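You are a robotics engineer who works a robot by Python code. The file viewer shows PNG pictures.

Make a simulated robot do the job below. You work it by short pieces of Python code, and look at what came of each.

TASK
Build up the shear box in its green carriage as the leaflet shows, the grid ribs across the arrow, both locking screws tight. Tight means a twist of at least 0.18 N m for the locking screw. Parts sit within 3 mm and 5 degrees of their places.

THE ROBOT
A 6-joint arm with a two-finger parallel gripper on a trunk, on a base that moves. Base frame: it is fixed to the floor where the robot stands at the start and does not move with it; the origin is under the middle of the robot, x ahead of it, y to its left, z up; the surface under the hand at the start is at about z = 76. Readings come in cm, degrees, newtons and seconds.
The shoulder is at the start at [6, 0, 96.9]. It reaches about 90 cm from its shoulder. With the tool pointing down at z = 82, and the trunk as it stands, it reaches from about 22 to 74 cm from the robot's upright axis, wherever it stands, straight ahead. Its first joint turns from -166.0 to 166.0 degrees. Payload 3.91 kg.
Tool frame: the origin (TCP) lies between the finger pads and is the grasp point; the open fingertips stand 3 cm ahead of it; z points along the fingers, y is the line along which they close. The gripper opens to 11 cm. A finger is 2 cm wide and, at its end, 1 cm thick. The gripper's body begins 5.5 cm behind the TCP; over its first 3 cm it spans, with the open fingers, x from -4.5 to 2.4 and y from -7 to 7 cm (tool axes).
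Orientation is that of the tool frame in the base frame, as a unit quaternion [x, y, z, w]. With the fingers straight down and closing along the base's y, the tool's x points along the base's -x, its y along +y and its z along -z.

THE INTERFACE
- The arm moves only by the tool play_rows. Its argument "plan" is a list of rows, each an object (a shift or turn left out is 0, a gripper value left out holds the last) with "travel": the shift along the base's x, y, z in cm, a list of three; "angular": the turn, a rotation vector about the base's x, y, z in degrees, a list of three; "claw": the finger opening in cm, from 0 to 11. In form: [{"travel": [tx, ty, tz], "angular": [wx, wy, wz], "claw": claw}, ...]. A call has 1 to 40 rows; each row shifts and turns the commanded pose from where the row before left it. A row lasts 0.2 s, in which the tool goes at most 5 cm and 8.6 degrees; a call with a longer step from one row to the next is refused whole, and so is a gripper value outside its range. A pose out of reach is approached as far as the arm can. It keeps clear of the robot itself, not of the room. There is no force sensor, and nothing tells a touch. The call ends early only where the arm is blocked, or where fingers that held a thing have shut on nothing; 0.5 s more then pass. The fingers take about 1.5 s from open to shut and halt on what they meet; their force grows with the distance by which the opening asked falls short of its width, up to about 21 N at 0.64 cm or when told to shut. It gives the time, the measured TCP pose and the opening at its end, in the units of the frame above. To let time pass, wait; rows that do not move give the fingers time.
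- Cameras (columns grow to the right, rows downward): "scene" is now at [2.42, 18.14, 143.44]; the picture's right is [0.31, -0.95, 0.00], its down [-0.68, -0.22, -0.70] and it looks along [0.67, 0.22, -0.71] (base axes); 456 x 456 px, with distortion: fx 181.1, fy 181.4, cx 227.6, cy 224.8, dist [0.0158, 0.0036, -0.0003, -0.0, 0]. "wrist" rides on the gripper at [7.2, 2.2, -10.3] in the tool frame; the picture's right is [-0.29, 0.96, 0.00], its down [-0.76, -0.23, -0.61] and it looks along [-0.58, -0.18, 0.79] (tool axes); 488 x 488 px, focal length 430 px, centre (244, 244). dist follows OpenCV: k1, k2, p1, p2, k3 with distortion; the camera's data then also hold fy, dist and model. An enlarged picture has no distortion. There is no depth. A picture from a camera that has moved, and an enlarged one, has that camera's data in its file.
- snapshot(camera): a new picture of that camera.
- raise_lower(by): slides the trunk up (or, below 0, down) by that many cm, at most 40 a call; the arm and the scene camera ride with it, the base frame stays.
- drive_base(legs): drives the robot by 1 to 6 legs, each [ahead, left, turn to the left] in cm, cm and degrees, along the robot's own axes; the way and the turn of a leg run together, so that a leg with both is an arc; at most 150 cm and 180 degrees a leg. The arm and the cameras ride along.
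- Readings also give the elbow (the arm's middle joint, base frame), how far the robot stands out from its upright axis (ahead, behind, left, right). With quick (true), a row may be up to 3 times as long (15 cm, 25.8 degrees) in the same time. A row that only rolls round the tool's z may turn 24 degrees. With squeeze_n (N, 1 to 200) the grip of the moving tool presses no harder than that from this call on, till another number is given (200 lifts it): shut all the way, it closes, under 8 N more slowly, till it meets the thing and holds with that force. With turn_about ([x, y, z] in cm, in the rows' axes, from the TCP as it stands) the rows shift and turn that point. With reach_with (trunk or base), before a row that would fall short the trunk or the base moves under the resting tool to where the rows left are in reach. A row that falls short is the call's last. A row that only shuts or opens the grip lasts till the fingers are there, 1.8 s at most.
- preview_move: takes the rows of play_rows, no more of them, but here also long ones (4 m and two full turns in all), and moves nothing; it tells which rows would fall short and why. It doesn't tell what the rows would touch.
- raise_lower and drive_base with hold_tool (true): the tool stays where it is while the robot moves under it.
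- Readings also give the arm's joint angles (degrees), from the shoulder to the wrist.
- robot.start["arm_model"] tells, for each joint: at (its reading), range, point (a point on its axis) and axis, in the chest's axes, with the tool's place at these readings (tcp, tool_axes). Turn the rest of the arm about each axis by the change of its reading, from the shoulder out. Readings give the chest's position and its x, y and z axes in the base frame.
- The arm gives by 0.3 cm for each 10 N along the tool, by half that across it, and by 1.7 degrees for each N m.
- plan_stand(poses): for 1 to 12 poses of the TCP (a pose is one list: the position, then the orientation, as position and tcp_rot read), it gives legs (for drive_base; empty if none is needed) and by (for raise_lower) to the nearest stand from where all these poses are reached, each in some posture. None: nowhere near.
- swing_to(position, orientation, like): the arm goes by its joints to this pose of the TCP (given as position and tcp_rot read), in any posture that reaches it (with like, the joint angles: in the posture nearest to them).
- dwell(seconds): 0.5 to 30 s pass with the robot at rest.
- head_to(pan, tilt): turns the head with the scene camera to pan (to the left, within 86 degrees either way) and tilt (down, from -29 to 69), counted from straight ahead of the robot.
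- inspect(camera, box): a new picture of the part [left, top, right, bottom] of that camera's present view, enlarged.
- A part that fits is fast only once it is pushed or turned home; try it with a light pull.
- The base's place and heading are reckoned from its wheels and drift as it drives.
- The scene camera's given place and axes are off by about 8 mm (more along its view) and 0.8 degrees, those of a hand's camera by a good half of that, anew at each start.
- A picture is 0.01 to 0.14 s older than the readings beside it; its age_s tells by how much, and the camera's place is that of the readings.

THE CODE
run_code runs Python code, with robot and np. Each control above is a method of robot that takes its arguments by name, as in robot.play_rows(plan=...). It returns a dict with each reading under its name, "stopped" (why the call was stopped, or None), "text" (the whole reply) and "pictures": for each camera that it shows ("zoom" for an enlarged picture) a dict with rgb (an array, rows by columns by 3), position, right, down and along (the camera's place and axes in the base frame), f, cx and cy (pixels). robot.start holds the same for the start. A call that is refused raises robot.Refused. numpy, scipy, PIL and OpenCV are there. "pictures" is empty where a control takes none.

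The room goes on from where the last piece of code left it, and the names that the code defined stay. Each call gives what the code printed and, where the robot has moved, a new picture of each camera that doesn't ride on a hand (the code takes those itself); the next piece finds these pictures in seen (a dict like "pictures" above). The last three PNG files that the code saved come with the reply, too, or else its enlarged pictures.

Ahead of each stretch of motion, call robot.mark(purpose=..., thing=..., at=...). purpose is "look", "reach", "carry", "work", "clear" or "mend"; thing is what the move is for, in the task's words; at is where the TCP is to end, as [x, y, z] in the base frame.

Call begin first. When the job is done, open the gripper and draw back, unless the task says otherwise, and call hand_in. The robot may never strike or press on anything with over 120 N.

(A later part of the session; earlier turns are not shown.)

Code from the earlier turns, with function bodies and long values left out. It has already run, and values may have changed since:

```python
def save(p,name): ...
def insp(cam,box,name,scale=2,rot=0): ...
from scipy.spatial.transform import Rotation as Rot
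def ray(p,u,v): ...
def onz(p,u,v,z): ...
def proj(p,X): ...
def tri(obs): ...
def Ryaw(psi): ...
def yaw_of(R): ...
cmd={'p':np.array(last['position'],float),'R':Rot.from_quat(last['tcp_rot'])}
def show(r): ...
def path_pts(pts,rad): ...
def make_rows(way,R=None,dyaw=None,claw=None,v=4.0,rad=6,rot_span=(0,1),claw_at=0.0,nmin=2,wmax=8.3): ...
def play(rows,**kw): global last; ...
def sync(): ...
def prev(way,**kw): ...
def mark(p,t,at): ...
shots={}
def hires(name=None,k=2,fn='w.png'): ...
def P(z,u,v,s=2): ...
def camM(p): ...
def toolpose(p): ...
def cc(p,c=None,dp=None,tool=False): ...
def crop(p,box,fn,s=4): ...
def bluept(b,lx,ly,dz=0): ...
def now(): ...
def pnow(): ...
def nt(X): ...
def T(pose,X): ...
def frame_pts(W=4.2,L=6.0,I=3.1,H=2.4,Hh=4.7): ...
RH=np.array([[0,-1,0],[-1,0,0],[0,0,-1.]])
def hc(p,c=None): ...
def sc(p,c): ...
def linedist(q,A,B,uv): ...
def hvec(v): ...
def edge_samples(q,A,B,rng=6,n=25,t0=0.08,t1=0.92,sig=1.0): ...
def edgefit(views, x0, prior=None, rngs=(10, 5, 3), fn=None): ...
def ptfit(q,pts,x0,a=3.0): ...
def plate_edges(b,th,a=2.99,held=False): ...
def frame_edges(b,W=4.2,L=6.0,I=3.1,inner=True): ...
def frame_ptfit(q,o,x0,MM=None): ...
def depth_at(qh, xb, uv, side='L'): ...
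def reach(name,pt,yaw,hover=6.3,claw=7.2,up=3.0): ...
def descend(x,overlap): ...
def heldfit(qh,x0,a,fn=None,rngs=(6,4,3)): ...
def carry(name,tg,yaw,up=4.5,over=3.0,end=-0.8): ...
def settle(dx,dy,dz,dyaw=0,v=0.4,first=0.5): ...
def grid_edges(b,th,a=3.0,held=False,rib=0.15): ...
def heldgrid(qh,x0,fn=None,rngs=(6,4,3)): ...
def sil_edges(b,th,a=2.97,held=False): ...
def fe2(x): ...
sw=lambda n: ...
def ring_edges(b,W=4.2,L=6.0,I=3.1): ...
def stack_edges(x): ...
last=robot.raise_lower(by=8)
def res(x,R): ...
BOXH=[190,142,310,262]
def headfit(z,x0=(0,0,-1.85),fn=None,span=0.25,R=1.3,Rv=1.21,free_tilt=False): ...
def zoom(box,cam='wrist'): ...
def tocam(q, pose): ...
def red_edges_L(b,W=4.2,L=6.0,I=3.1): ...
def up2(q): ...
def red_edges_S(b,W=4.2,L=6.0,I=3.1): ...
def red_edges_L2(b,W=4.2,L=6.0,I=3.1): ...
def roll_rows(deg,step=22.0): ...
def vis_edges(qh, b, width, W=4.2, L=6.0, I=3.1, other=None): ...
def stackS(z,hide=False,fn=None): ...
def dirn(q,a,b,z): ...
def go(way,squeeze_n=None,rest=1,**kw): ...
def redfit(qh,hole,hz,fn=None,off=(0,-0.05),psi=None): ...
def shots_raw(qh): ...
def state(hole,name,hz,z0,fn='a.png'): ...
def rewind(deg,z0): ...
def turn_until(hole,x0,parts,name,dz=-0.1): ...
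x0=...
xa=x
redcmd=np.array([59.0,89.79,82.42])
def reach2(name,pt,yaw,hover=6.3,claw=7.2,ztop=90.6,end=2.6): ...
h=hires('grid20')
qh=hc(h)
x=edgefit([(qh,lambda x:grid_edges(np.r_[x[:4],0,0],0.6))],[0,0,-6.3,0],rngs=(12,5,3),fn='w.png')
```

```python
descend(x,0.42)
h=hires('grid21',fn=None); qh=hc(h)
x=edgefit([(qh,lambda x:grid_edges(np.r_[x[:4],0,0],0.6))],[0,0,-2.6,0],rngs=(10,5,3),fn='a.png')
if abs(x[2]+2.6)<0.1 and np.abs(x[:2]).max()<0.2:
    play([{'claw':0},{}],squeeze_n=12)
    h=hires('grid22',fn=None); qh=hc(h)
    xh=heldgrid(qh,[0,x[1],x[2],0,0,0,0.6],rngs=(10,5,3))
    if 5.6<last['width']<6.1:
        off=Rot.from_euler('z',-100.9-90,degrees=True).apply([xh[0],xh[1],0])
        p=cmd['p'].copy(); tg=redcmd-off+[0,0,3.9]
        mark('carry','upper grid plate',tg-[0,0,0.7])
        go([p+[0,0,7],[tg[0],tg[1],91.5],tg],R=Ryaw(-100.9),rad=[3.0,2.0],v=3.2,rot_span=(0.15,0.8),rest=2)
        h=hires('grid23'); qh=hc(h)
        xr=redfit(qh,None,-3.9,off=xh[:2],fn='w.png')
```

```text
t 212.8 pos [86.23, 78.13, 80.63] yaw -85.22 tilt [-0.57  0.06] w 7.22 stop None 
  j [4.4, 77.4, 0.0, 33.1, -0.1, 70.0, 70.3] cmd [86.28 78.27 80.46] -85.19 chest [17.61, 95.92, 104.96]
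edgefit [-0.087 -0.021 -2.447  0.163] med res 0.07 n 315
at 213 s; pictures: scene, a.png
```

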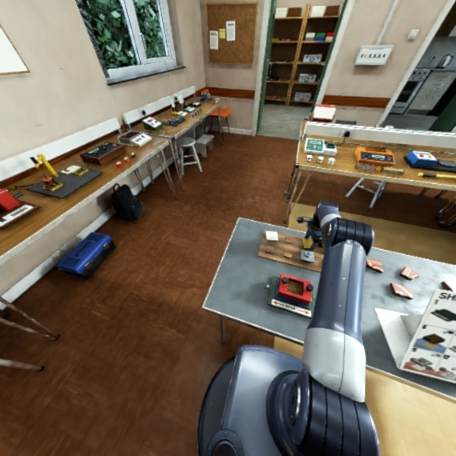

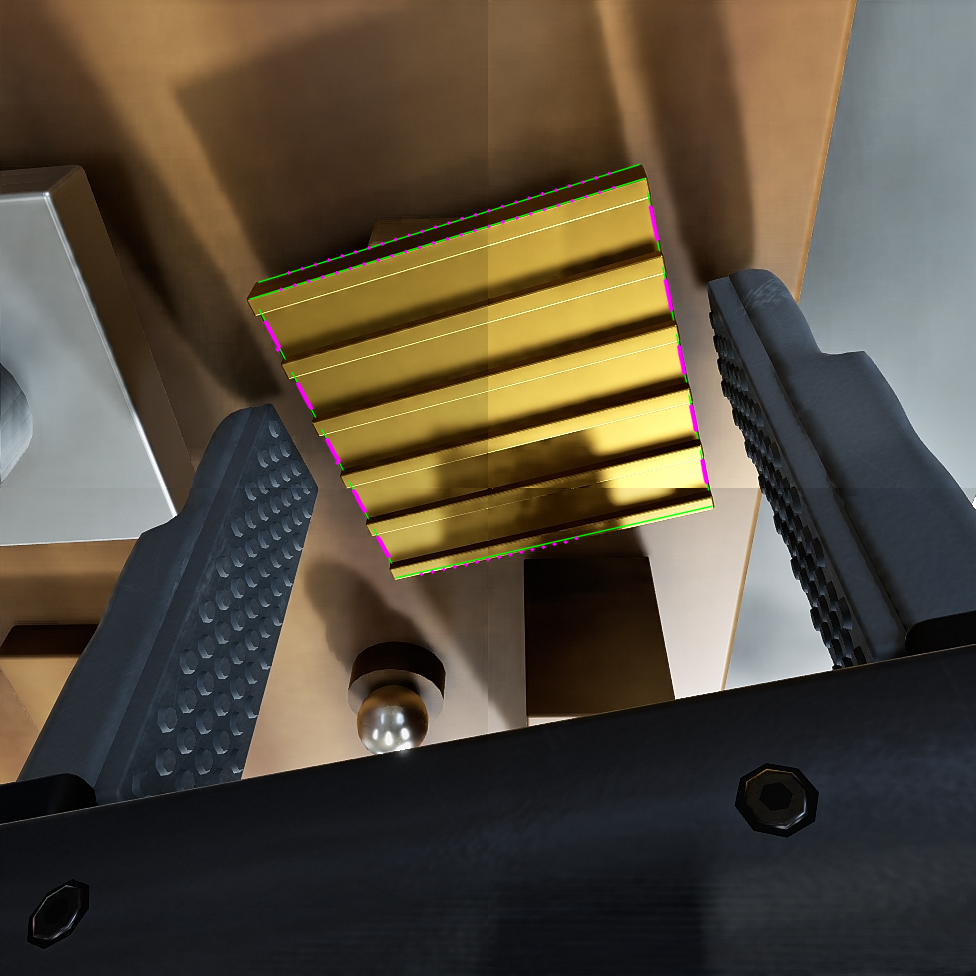

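```python
play([{'travel':list(hvec([-0.05,0,0.1]))},{'claw':0},{}],squeeze_n=12)
h=hires('grid22',fn=None); qh=hc(h)
xh=heldgrid(qh,[0,0,-2.58,0,0,0,0.6],rngs=(10,5,3),fn='a.png')
if 5.6<last['width']<6.1 and abs(xh[1])<0.25:
    off=Rot.from_euler('z',-100.9-90,degrees=True).apply([xh[0],xh[1],0])
    p=cmd['p'].copy(); tg=redcmd-off+[0,0,3.9]
    mark('carry','upper grid plate',tg-[0,0,0.7])
    go([p+[0,0,7],[tg[0],tg[1],91.5],tg],R=Ryaw(-100.9),rad=[3.0,2.0],v=3.2,rot_span=(0.15,0.8),rest=2)
    h=hires('grid23'); qh=hc(h)
    xr=redfit(qh,None,-3.9,off=xh[:2],fn='w.png')
    xh=heldgrid(qh,xh)
```

```text
t 214.1 pos [86.39, 78.07, 80.78] yaw -85.22 tilt [-0.49  0.14] w 6.0 stop None 
  j [4.5, 77.2, 0.0, 33.3, 0.0, 69.8, 70.3] cmd [86.33 78.28 80.56] -85.19 chest [17.61, 95.92, 104.96]
edgefit [-0.003 -0.057 -2.535 -0.061 -1.164 -0.672  0.584] med res 0.20 n 163
t 217.8 pos [58.9, 89.69, 86.7] yaw -100.96 tilt [-0.18 -0.15] w 6.0 stop None 
  j [-2.1, 35.9, 0.0, 108.5, -0.1, 35.8, 92.6] cmd [58.99 89.73 86.32] -100.90 chest [17.37, 96.05, 104.9]
edgefit [  -0.16    -0.107   -3.875 -180.163] med res 0.10 n 82
edgefit [  -0.166   -0.1     -3.883 -180.279] med res 0.20 n 108
hole  red yaw 78.67 tilt [ 0.11 -0.13]
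edgefit [-0.009 -0.072 -2.442  0.058  0.181  0.098  0.615] med res 0.25 n 165
at 218 s; pictures: scene, a.png, w.png
```

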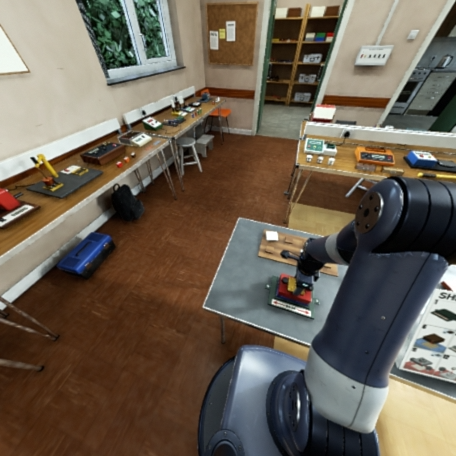

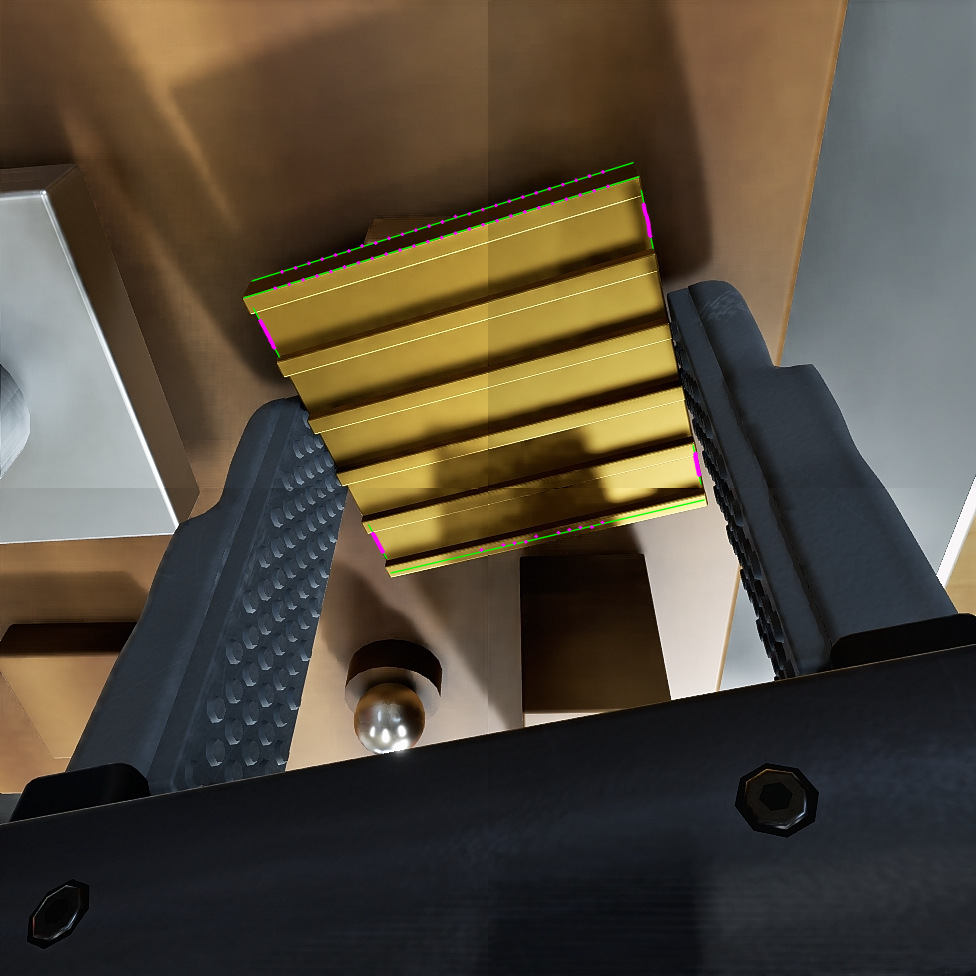

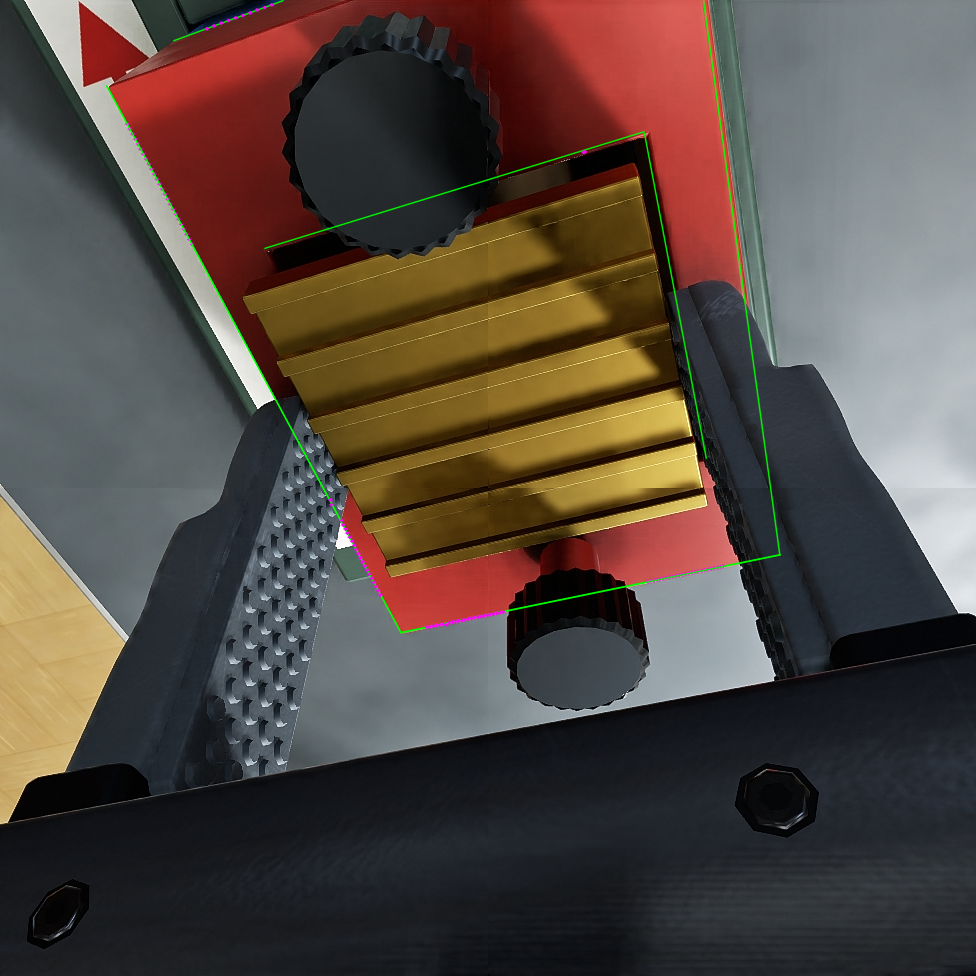

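```python
def top_edges(b,W=4.19,L=5.99,I=3.11):
    c=lambda x,y: T(b,(x,y,0))
    return [(c(W,-L),c(W,L),0.03,0.42),(c(W,-L),c(W,L),0.82,0.98),(c(-W,-L),c(-W,L),0.05,0.44),(c(W,L),c(-W,L),0.03,0.24),(c(W,L),c(-W,L),0.7,0.88),(c(I,-I),c(-I,-I),0.68,0.97)]
def topfit(qh,x0,fn=None):
    Rq=Rot.from_matrix(toolpose(shots_raw(qh))[1]); u=RH@Rq.inv().apply([0,0,1]); tl=np.degrees([-u[1],u[0]])
    return np.r_[edgefit([(qh,lambda x:top_edges(np.r_[x,tl]))],x0[:4],rngs=(10,5,3),fn=fn),tl]
xr=topfit(qh,[-0.17,-0.1,-3.88,0],fn='a.png')
frame_ptfit(qh,dict(BR=(108,87),BL=(402,633),iBR=(266,250),iFR=(646,135)),xr[:4])
ptfit(qh,[(390,576),(244,297),(639,177),(706,505)],xh[:4])
d=xr[:2]-np.array([-0.01,-0.06]); print(d)
settle(d[0],d[1],xr[2]+3.12,xr[3]*0.7)
h=hires('grid24'); qh=hc(h)
xr=topfit(qh,[-0.01,-0.06,-3.15,0])
```

```text
edgefit [-0.128 -0.014 -3.966 -0.295] med res 0.21 n 133
frame pts [-0.18 -0.07 -3.9  -0.36] 1.49
ptfit [ 0.   -0.06 -2.48 -0.03] 0.07
[-0.12  0.05]
t 219.3 pos [59.08, 89.54, 85.82] yaw -100.96 tilt [-0.02 -0.16] w 5.95 stop None 
  j [-1.9, 37.2, 0.0, 108.4, -0.1, 34.4, 92.5] cmd [59.09 89.67 85.47] -101.11 chest [17.37, 96.05, 104.9]
edgefit [ 0.024 -0.105 -3.188 -0.252] med res 0.09 n 130
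at 219 s; pictures: scene, a.png, w.png
```

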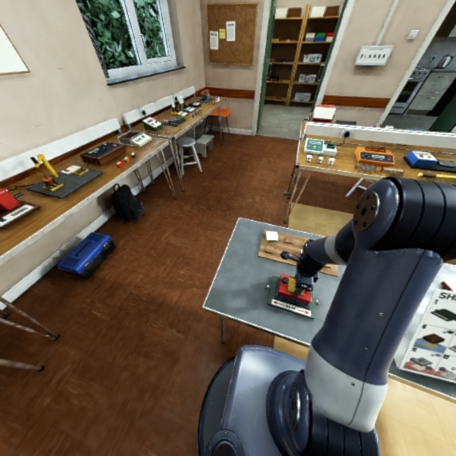

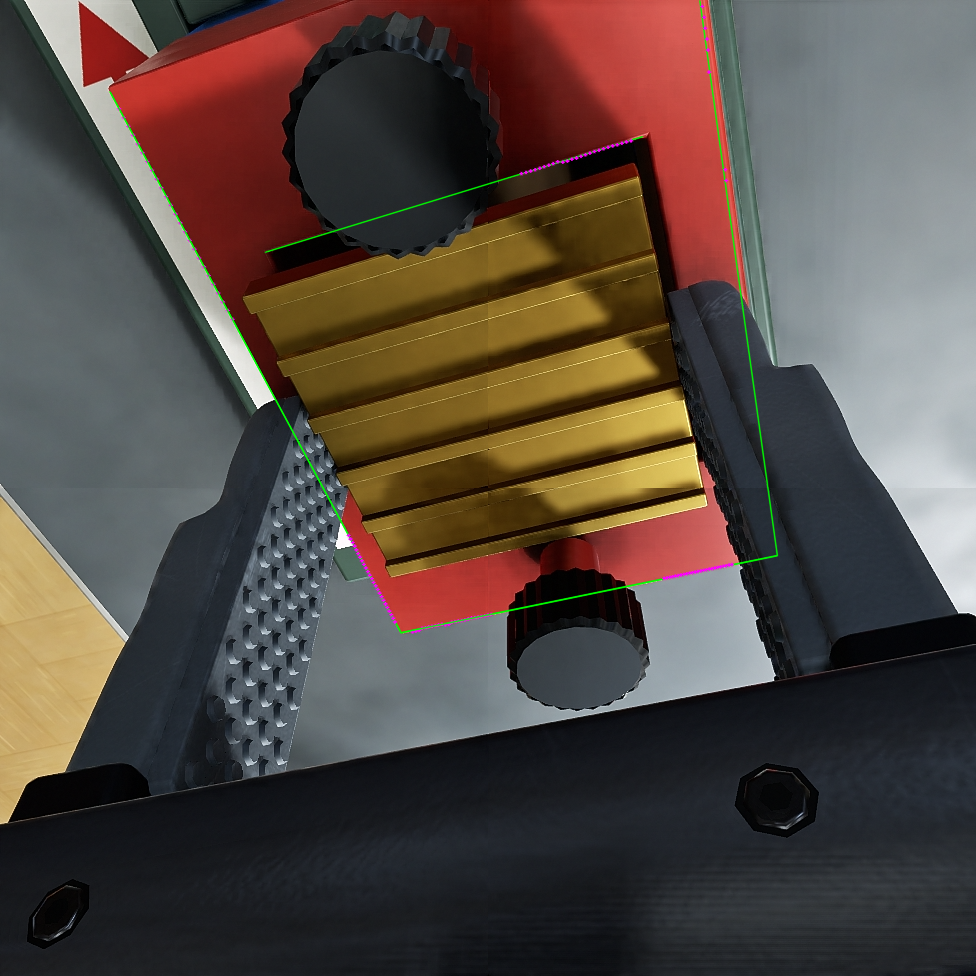

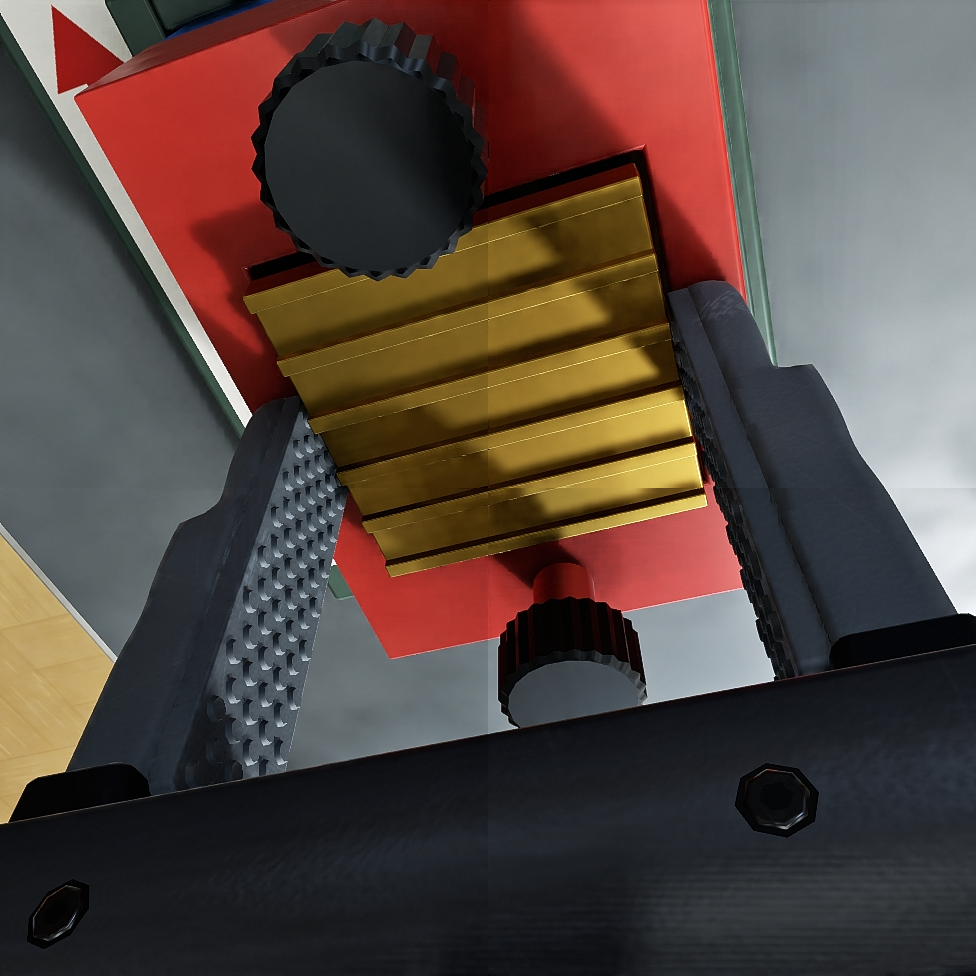

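```python
def topfit(qh,x0,fn=None,edges=top_edges):
    Rq=Rot.from_matrix(toolpose(shots_raw(qh))[1]); u=RH@Rq.inv().apply([0,0,1]); tl=np.degrees([-u[1],u[0]])
    im=qh['rgb'].astype(float); rd=np.clip((im[...,0]-im[...,1])*1.5,0,255).astype(np.uint8); q=dict(qh); q.pop('_g',None); q['rgb']=np.dstack([rd]*3)
    return np.r_[edgefit([(q,lambda x:edges(np.r_[x,tl]))],x0[:4],rngs=(12,5,3),fn=fn),tl]
xr=topfit(qh,[0,-0.12,-3.15,-0.25])
b=frame_ptfit(qh,dict(BR=(75,96),BL=(391,659),iBR=(245,267),iFR=(643,147)),xr[:4])
```

```text
edgefit [ 0.006 -0.117 -3.155 -0.257] med res 0.12 n 129
frame pts [-0.05 -0.17 -3.1  -0.42] 0.73
at 219 s; pictures: none, as the robot has not moved
```

```python
play([{'travel':list(hvec([-0.015,-0.06,-0.02])),'angular':[0,0,-0.15]},{},{}])
h=hires('grid25',fn='a.png'); qh=hc(h)
xr=topfit(qh,xr+[0,0.06,0,0,0,0])
if abs(xr[0]-0.015)<0.06 and abs(xr[1]+0.045)<0.06:
    mark('clear','upper grid plate',cmd['p'])
    play([{'claw':7.2},{}])
    h=hires('grid26'); qh=hc(h); xr=topfit(qh,xr)
```

```text
t 220.1 pos [59.09, 89.59, 85.82] yaw -101.45 tilt [ 0.07 -0.09] w 5.95 stop None 
  j [-2.0, 37.2, 0.0, 108.3, -0.2, 34.4, 93.2] cmd [59.12 89.72 85.45] -101.26 chest [17.35, 96.05, 104.9]
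edgefit [ 0.009 -0.082 -3.148  0.267] med res 0.09 n 125
t 220.9 pos [59.23, 89.56, 85.87] yaw -101.61 tilt [ 0.06 -0.25] w 7.12 stop None 
  j [-2.1, 37.3, 0.0, 108.1, -0.2, 34.5, 93.3] cmd [59.12 89.72 85.45] -101.26 chest [17.36, 96.05, 104.9]
edgefit [ 0.142 -0.032 -3.149  0.4  ] med res 0.08 n 125
at 221 s; pictures: scene, a.png, w.png
```

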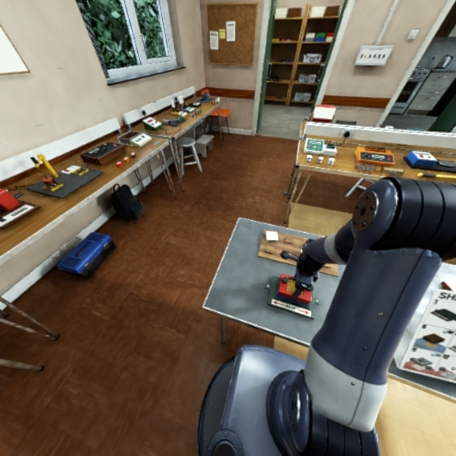

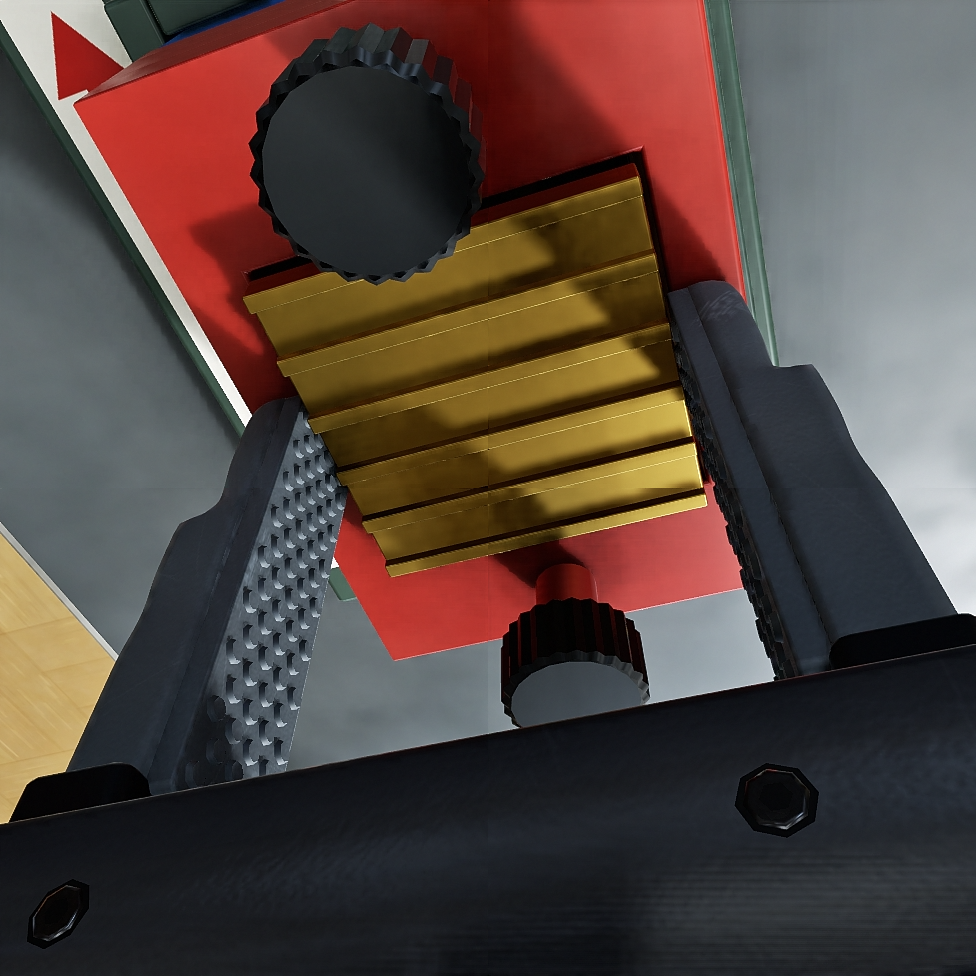

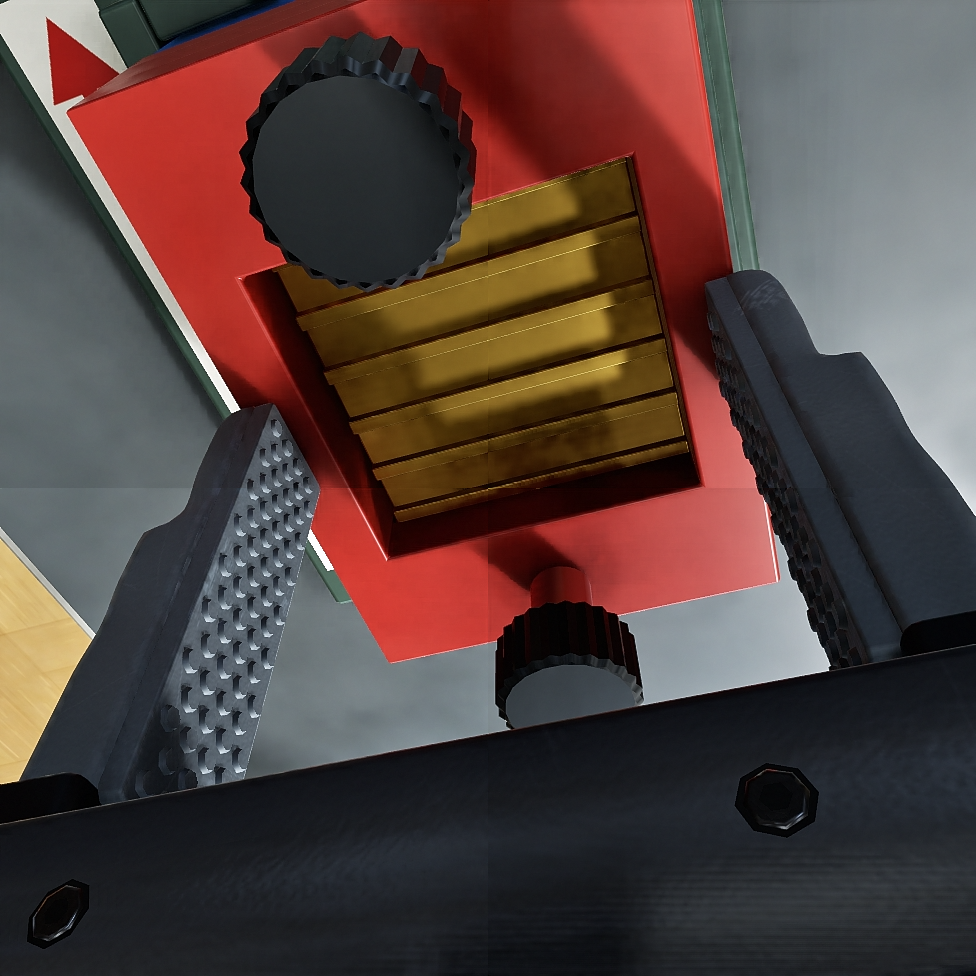

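```python
print([depth_at(qh,xr,uv) for uv in [(688,452),(398,521)]])
redcmd=cmd['p']+hvec([0.05,-0.07,-3.1]); print(redcmd)
q=cc(shots['soil0']); a=onz(q,70,479,78.15); b=onz(q,405,467,78.15); print((a+b)/2,np.linalg.norm(a-b))
reach2('upper porous stone',[(a[0]+b[0])/2,(a[1]+b[1])/2,78.15],-88.54,ztop=90.3)
h=hires('stoneB0'); qh=hc(h)
x=edgefit([(qh,lambda x:plate_edges(np.r_[x[:4],0,0],0.48,a=2.98))],[0,0,-6.3,0],rngs=(14,5,3),fn='w.png')
```

```text
[array([-3.08,  3.  , -0.97]), array([ 2.92,  3.  , -1.02])]
[59.08 89.8  82.35]
[89.07 96.81 78.15] 8.517684314474437
t 224.1 pos [88.97, 96.73, 84.48] yaw -88.87 tilt [-0.16 -0.16] w 7.17 stop None 
  j [-12.0, 74.5, 0.0, 32.0, -0.1, 73.6, 90.4] cmd [88.99 96.89 84.25] -88.54 chest [17.49, 95.95, 104.94]
edgefit [-0.267 -0.182 -6.169  0.368] med res 0.23 n 125
at 224 s; pictures: scene, w.png
```

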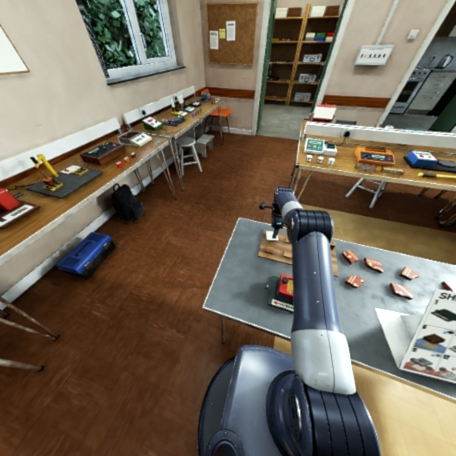

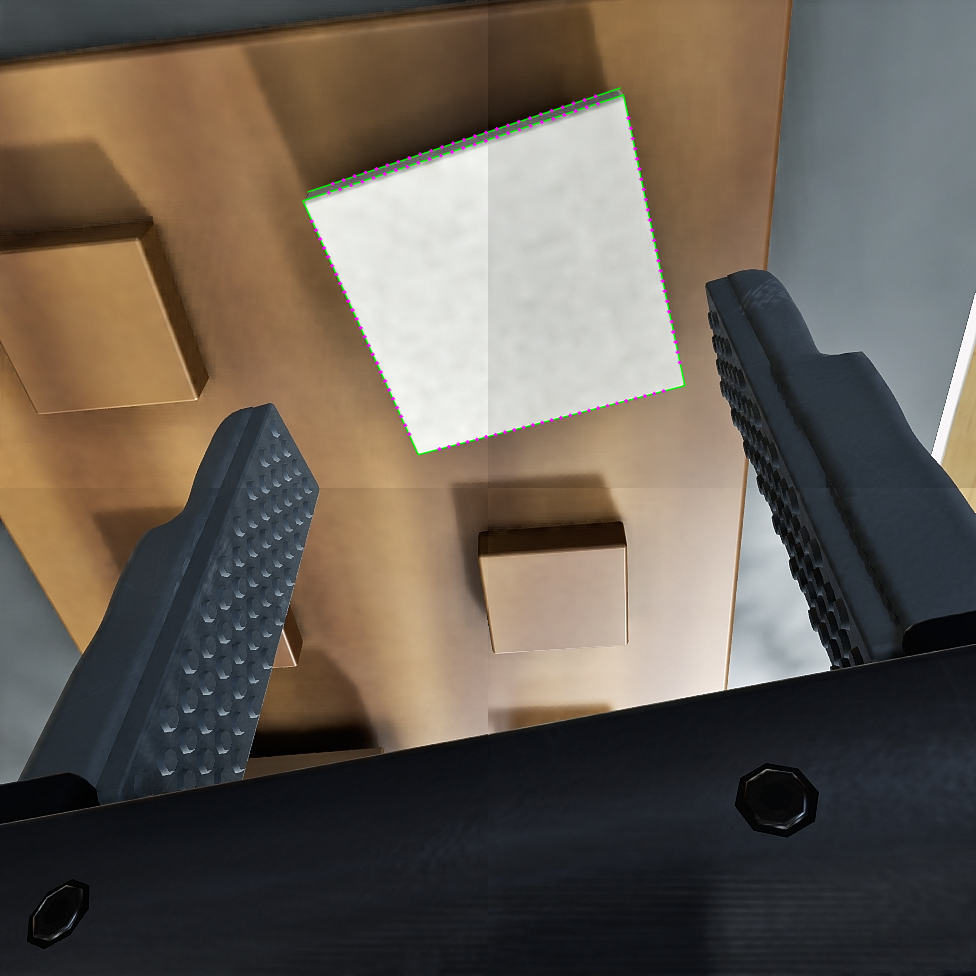

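```python
descend(x,0.40)
h=hires('stoneB1',fn=None); qh=hc(h)
x=edgefit([(qh,lambda x:plate_edges(np.r_[x[:4],0,0],0.48,a=2.98))],[0,0,-2.6,0],rngs=(10,5,3),fn='a.png')
if abs(x[2]+2.6)<0.2 and np.abs(x[:2]).max()<0.2:
    play(([{'travel':[0,0,float(x[2]+2.6)]}] if abs(x[2]+2.6)>0.06 else [])+[{'claw':0},{}],squeeze_n=10)
    h=hires('stoneB2',fn=None); qh=hc(h)
    xh=heldfit(qh,[0,x[1],-2.6,0,0,0,0.48],2.98,rngs=(8,5,3),fn='a.png')
    if 5.6<last['width']<6.1 and abs(xh[1])<0.25:
        off=Rot.from_euler('z',-101.1-90,degrees=True).apply([xh[0],xh[1],0])
        p=cmd['p'].copy(); tg=redcmd-off+[0,0,3.9]
        mark('carry','upper porous stone',tg-[0,0,0.7])
        go([p+[0,0,6],[tg[0],tg[1],91.5],tg],R=Ryaw(-101.1),rad=[3.0,2.0],v=3.2,rot_span=(0.15,0.8),rest=2)
        h=hires('stoneB3'); qh=hc(h)
        xr=topfit(qh,[xh[0],xh[1],-3.9,0])
        xh=heldfit(qh,xh,2.98)
```

```text
t 225.3 pos [89.27, 96.99, 80.95] yaw -88.38 tilt [-0.24 -0.08] w 7.17 stop None 
  j [-12.3, 78.7, 0.0, 29.8, -0.1, 71.6, 90.2] cmd [89.25 97.08 80.68] -88.17 chest [17.5, 95.95, 104.94]
edgefit [ 0.064  0.074 -2.584 -0.15 ] med res 0.21 n 125
t 226.7 pos [89.24, 96.98, 80.97] yaw -88.38 tilt [-0.56 -0.25] w 5.94 stop None 
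  j [-12.3, 78.8, 0.0, 29.5, -0.2, 72.0, 90.3] cmd [89.25 97.08 80.68] -88.17 chest [17.49, 95.95, 104.94]
edgefit [-0.027  0.013 -2.523 -0.027 -0.269  0.254  0.479] med res 0.17 n 175
t 230.4 pos [58.95, 89.72, 86.6] yaw -101.03 tilt [-0.32  0.03] w 5.94 stop None 
  j [-2.1, 36.2, 0.0, 108.1, 0.1, 36.2, 92.5] cmd [59.06 89.82 86.25] -101.10 chest [17.31, 96.01, 105.01]
edgefit [-0.025  0.011 -3.902 -0.121] med res 0.11 n 125
edgefit [-0.029  0.08  -2.552 -0.056 -1.051 -0.028  0.659] med res 0.30 n 164
at 230 s; pictures: scene, a.png, w.png
```

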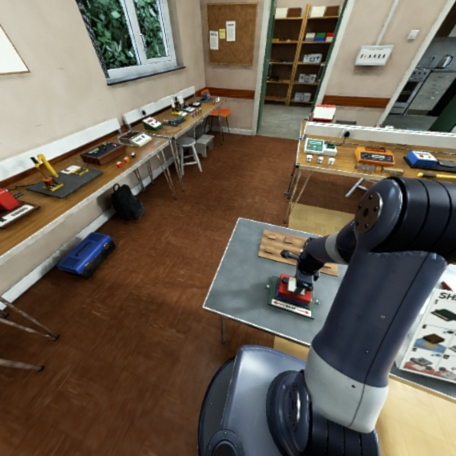

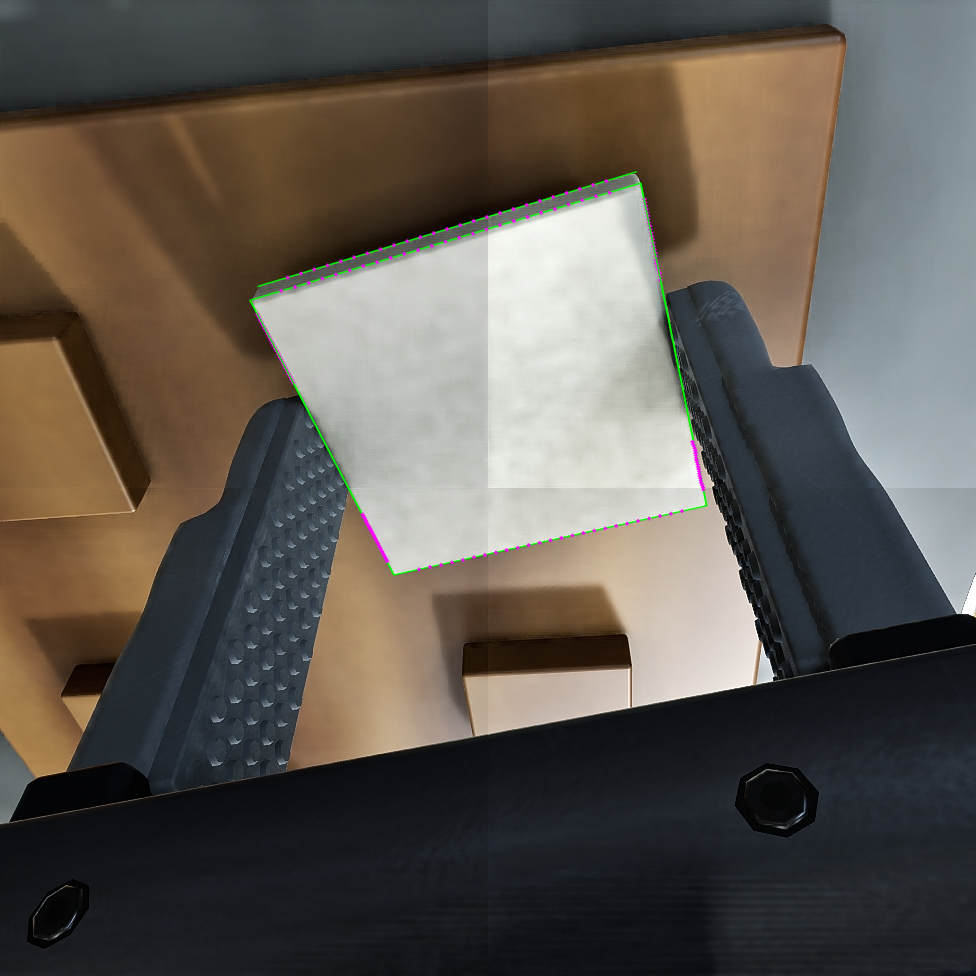

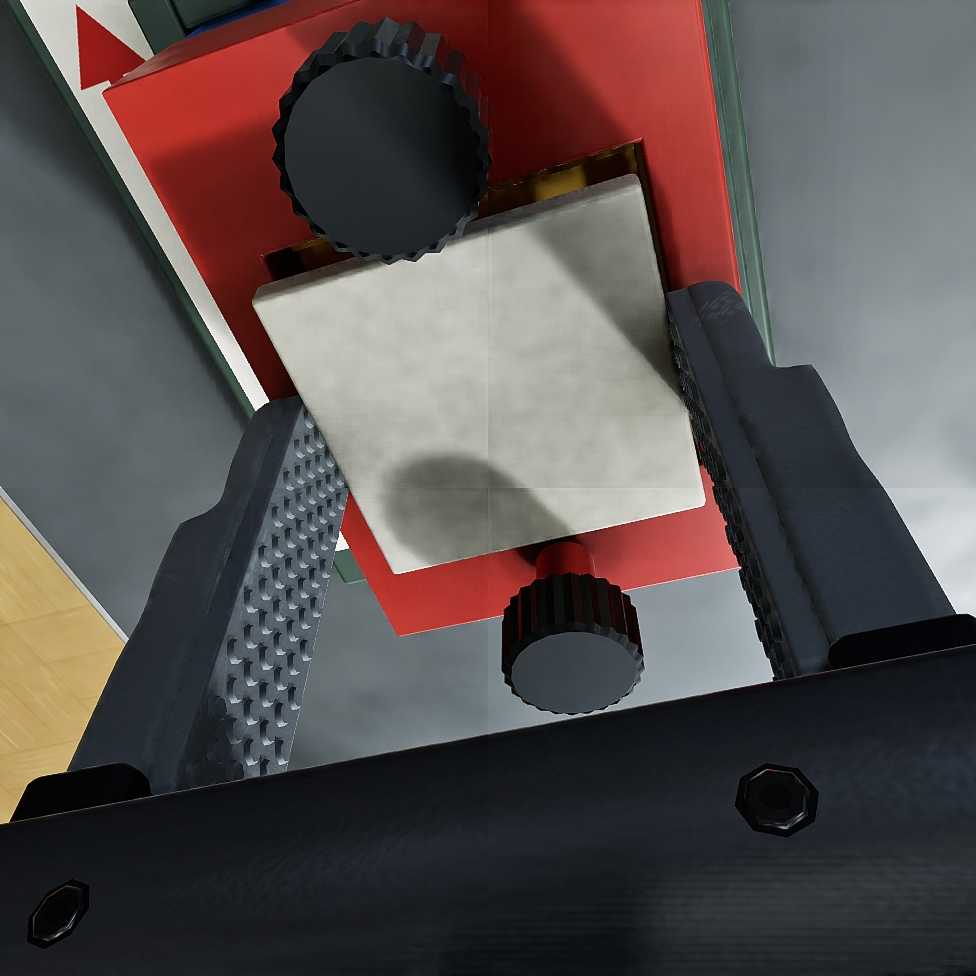

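```python
settle(0.0,-0.02,-0.78)
h=hires('stoneB4',fn='a.png'); qh=hc(h)
xr=topfit(qh,[-0.02,0.03,-3.15,0])
if abs(xr[0]+0.015)<0.06 and abs(xr[1]-0.035)<0.06:
    redcmd=cmd['p']+hvec(xr[:3])
    mark('clear','upper porous stone',cmd['p'])
    play([{'claw':7.2},{}])
    h=hires('stoneB5'); qh=hc(h); xr=topfit(qh,xr)
```

```text
t 231.1 pos [59.09, 89.69, 85.83] yaw -101.12 tilt [-0.32  0.03] w 5.94 stop None 
  j [-2.1, 37.3, 0.0, 108.2, 0.0, 34.9, 92.7] cmd [59.06 89.84 85.47] -101.10 chest [17.3, 96.01, 105.02]
edgefit [-0.106  0.004 -3.168 -0.242] med res 0.39 n 142
at 231 s; pictures: scene, a.png
```

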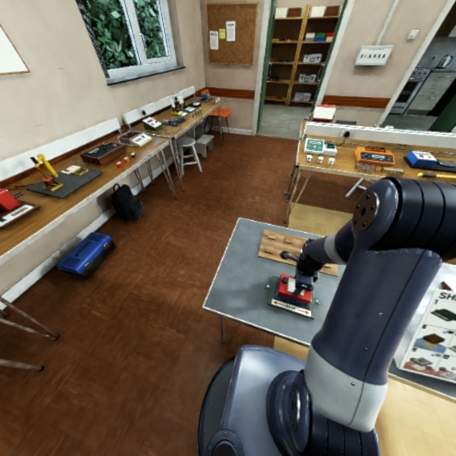

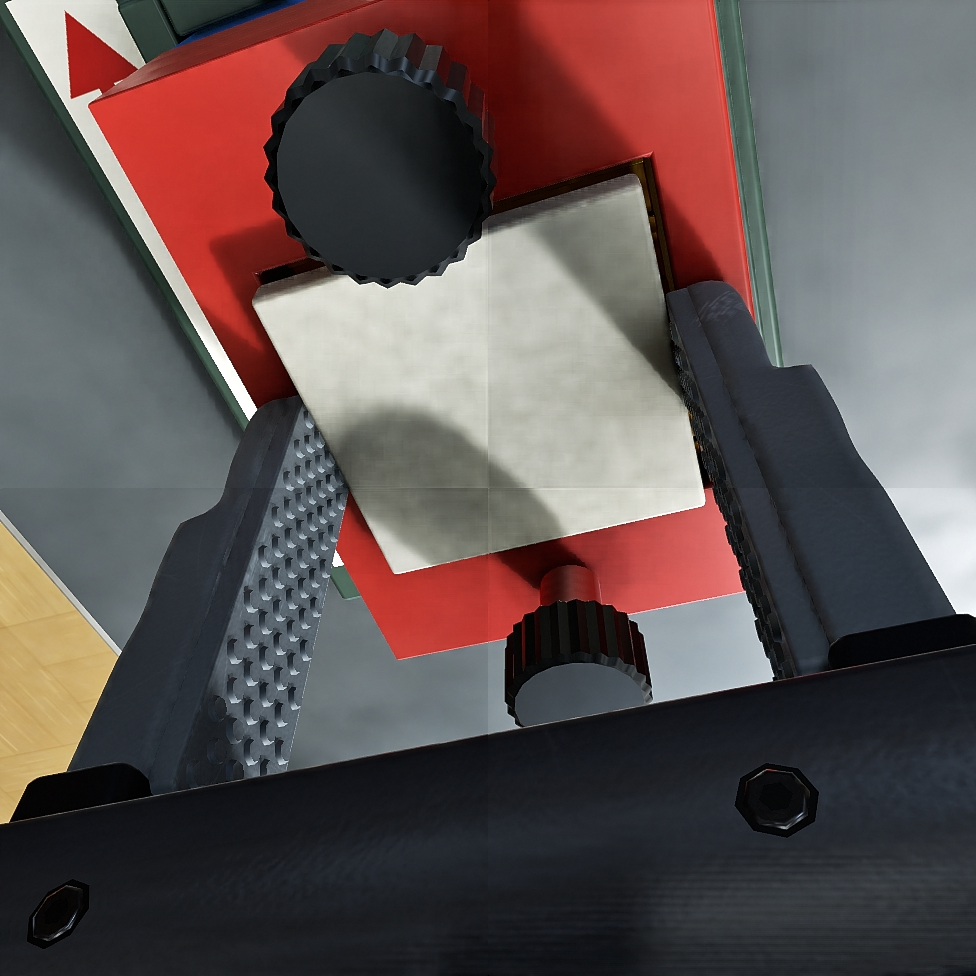

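```python
b=frame_ptfit(qh,dict(BR=(89,104),BL=(398,660),iBR=(255,273),iFR=(651,154)),xr[:4])
play([{'travel':list(hvec([-0.09,-0.03,-0.02]))},{},{}])
h=hires('stoneB4',fn='a.png'); qh=hc(h)
xr=topfit(qh,[-0.02,0.03,-3.15,0])
if abs(xr[0]+0.005)<0.06 and abs(xr[1]-0.035)<0.06:
    redcmd=cmd['p']+hvec(xr[:3])
    mark('clear','upper porous stone',cmd['p'])
    play([{'claw':7.2},{}])
    h=hires('stoneB5'); qh=hc(h); xr=topfit(qh,xr)
```

```text
frame pts [-0.14 -0.02 -3.16 -0.38] 1.30
t 231.8 pos [59.14, 89.7, 85.82] yaw -101.12 tilt [-0.32  0.03] w 5.94 stop None 
  j [-2.1, 37.3, 0.0, 108.1, 0.0, 34.9, 92.7] cmd [59.16 89.85 85.45] -101.10 chest [17.29, 96.01, 105.01]
edgefit [-0.046  0.031 -3.143 -0.151] med res 0.31 n 133
t 232.6 pos [59.14, 89.74, 85.81] yaw -101.03 tilt [-0.16  0.02] w 7.18 stop None 
  j [-2.2, 37.3, 0.0, 108.2, 0.0, 34.7, 92.8] cmd [59.16 89.85 85.45] -101.10 chest [17.27, 96.02, 105.01]
edgefit [-0.036  0.093 -3.165 -0.02 ] med res 0.10 n 125
at 233 s; pictures: scene, a.png, w.png
```

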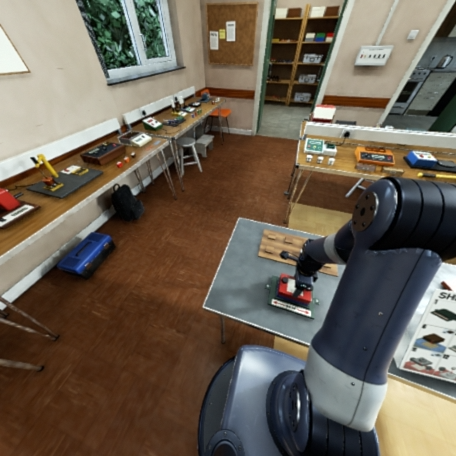

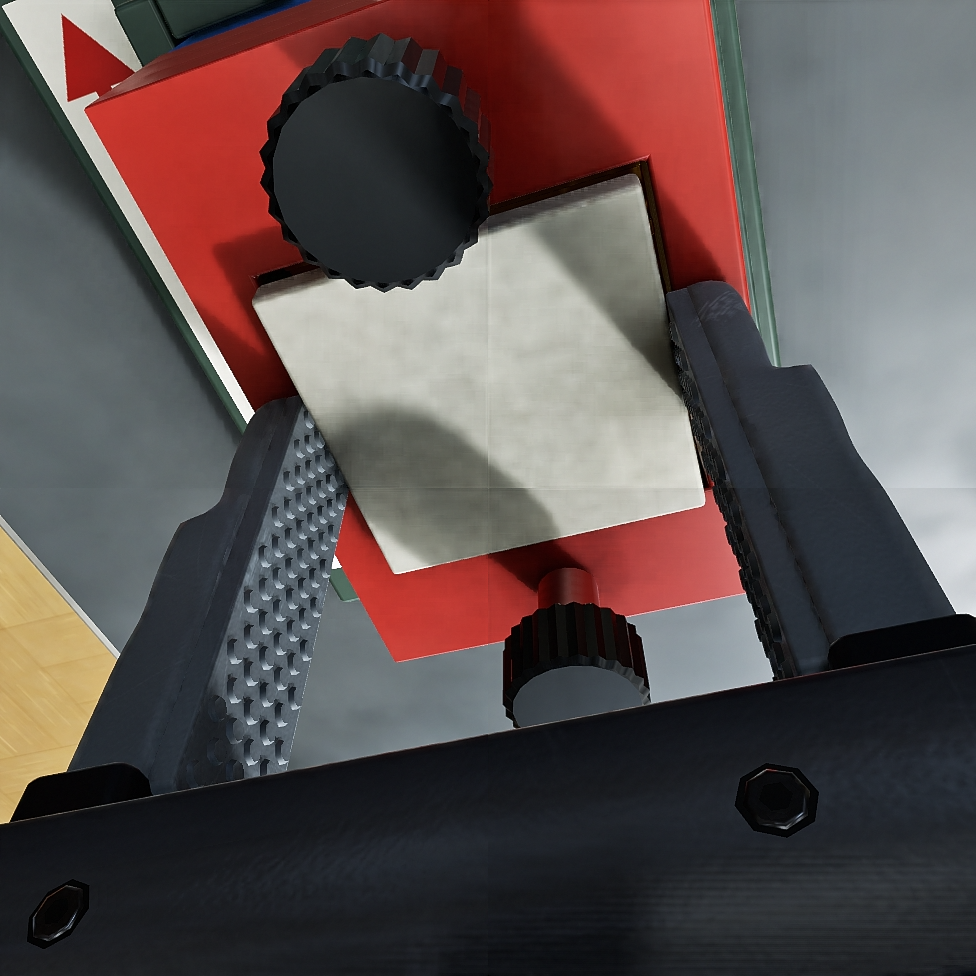

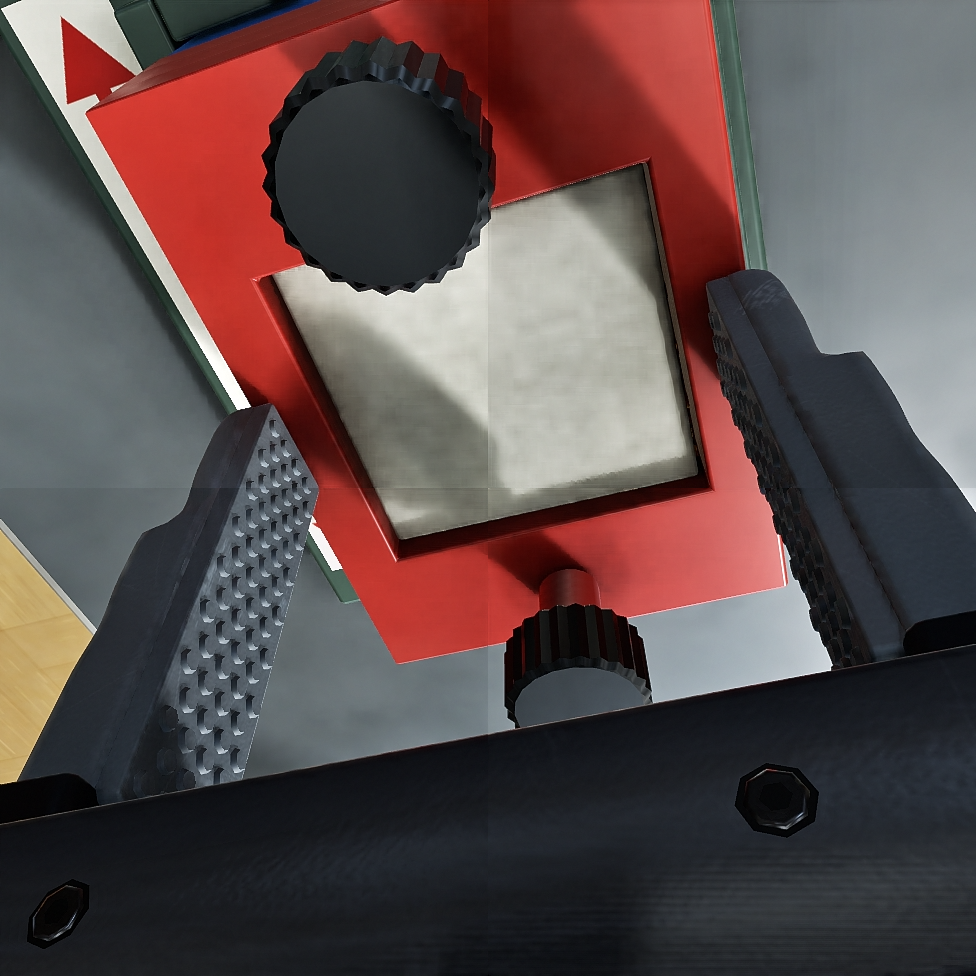

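```python
print([depth_at(qh,xr,uv) for uv in [(697,474),(400,540)]])
reach2('loading pad',[78.15,80.62,78.75],-98.0,ztop=90.3)
h=hires('pad0'); qh=hc(h)
x=edgefit([(qh,lambda x:plate_edges(np.r_[x[:4],0,0],x[4],a=2.98))],[0,0,-6.3,0,1.15],prior=lambda x:[(x[4]-1.15)/.05],rngs=(10,5,3),fn='w.png')
```

```text
[array([-2.97,  3.  , -0.43]), array([ 3.02,  3.  , -0.51])]
t 235.1 pos [78.06, 80.49, 85.05] yaw -98.11 tilt [-0.24  0.1 ] w 7.25 stop None 
  j [4.3, 59.4, 0.0, 62.7, 0.1, 58.0, 83.2] cmd [78.07 80.7  84.85] -98.00 chest [17.36, 95.99, 105.01]
edgefit [ 0.067 -0.078 -6.202  0.234  1.168] med res 0.50 n 126
at 235 s; pictures: scene, w.png
```

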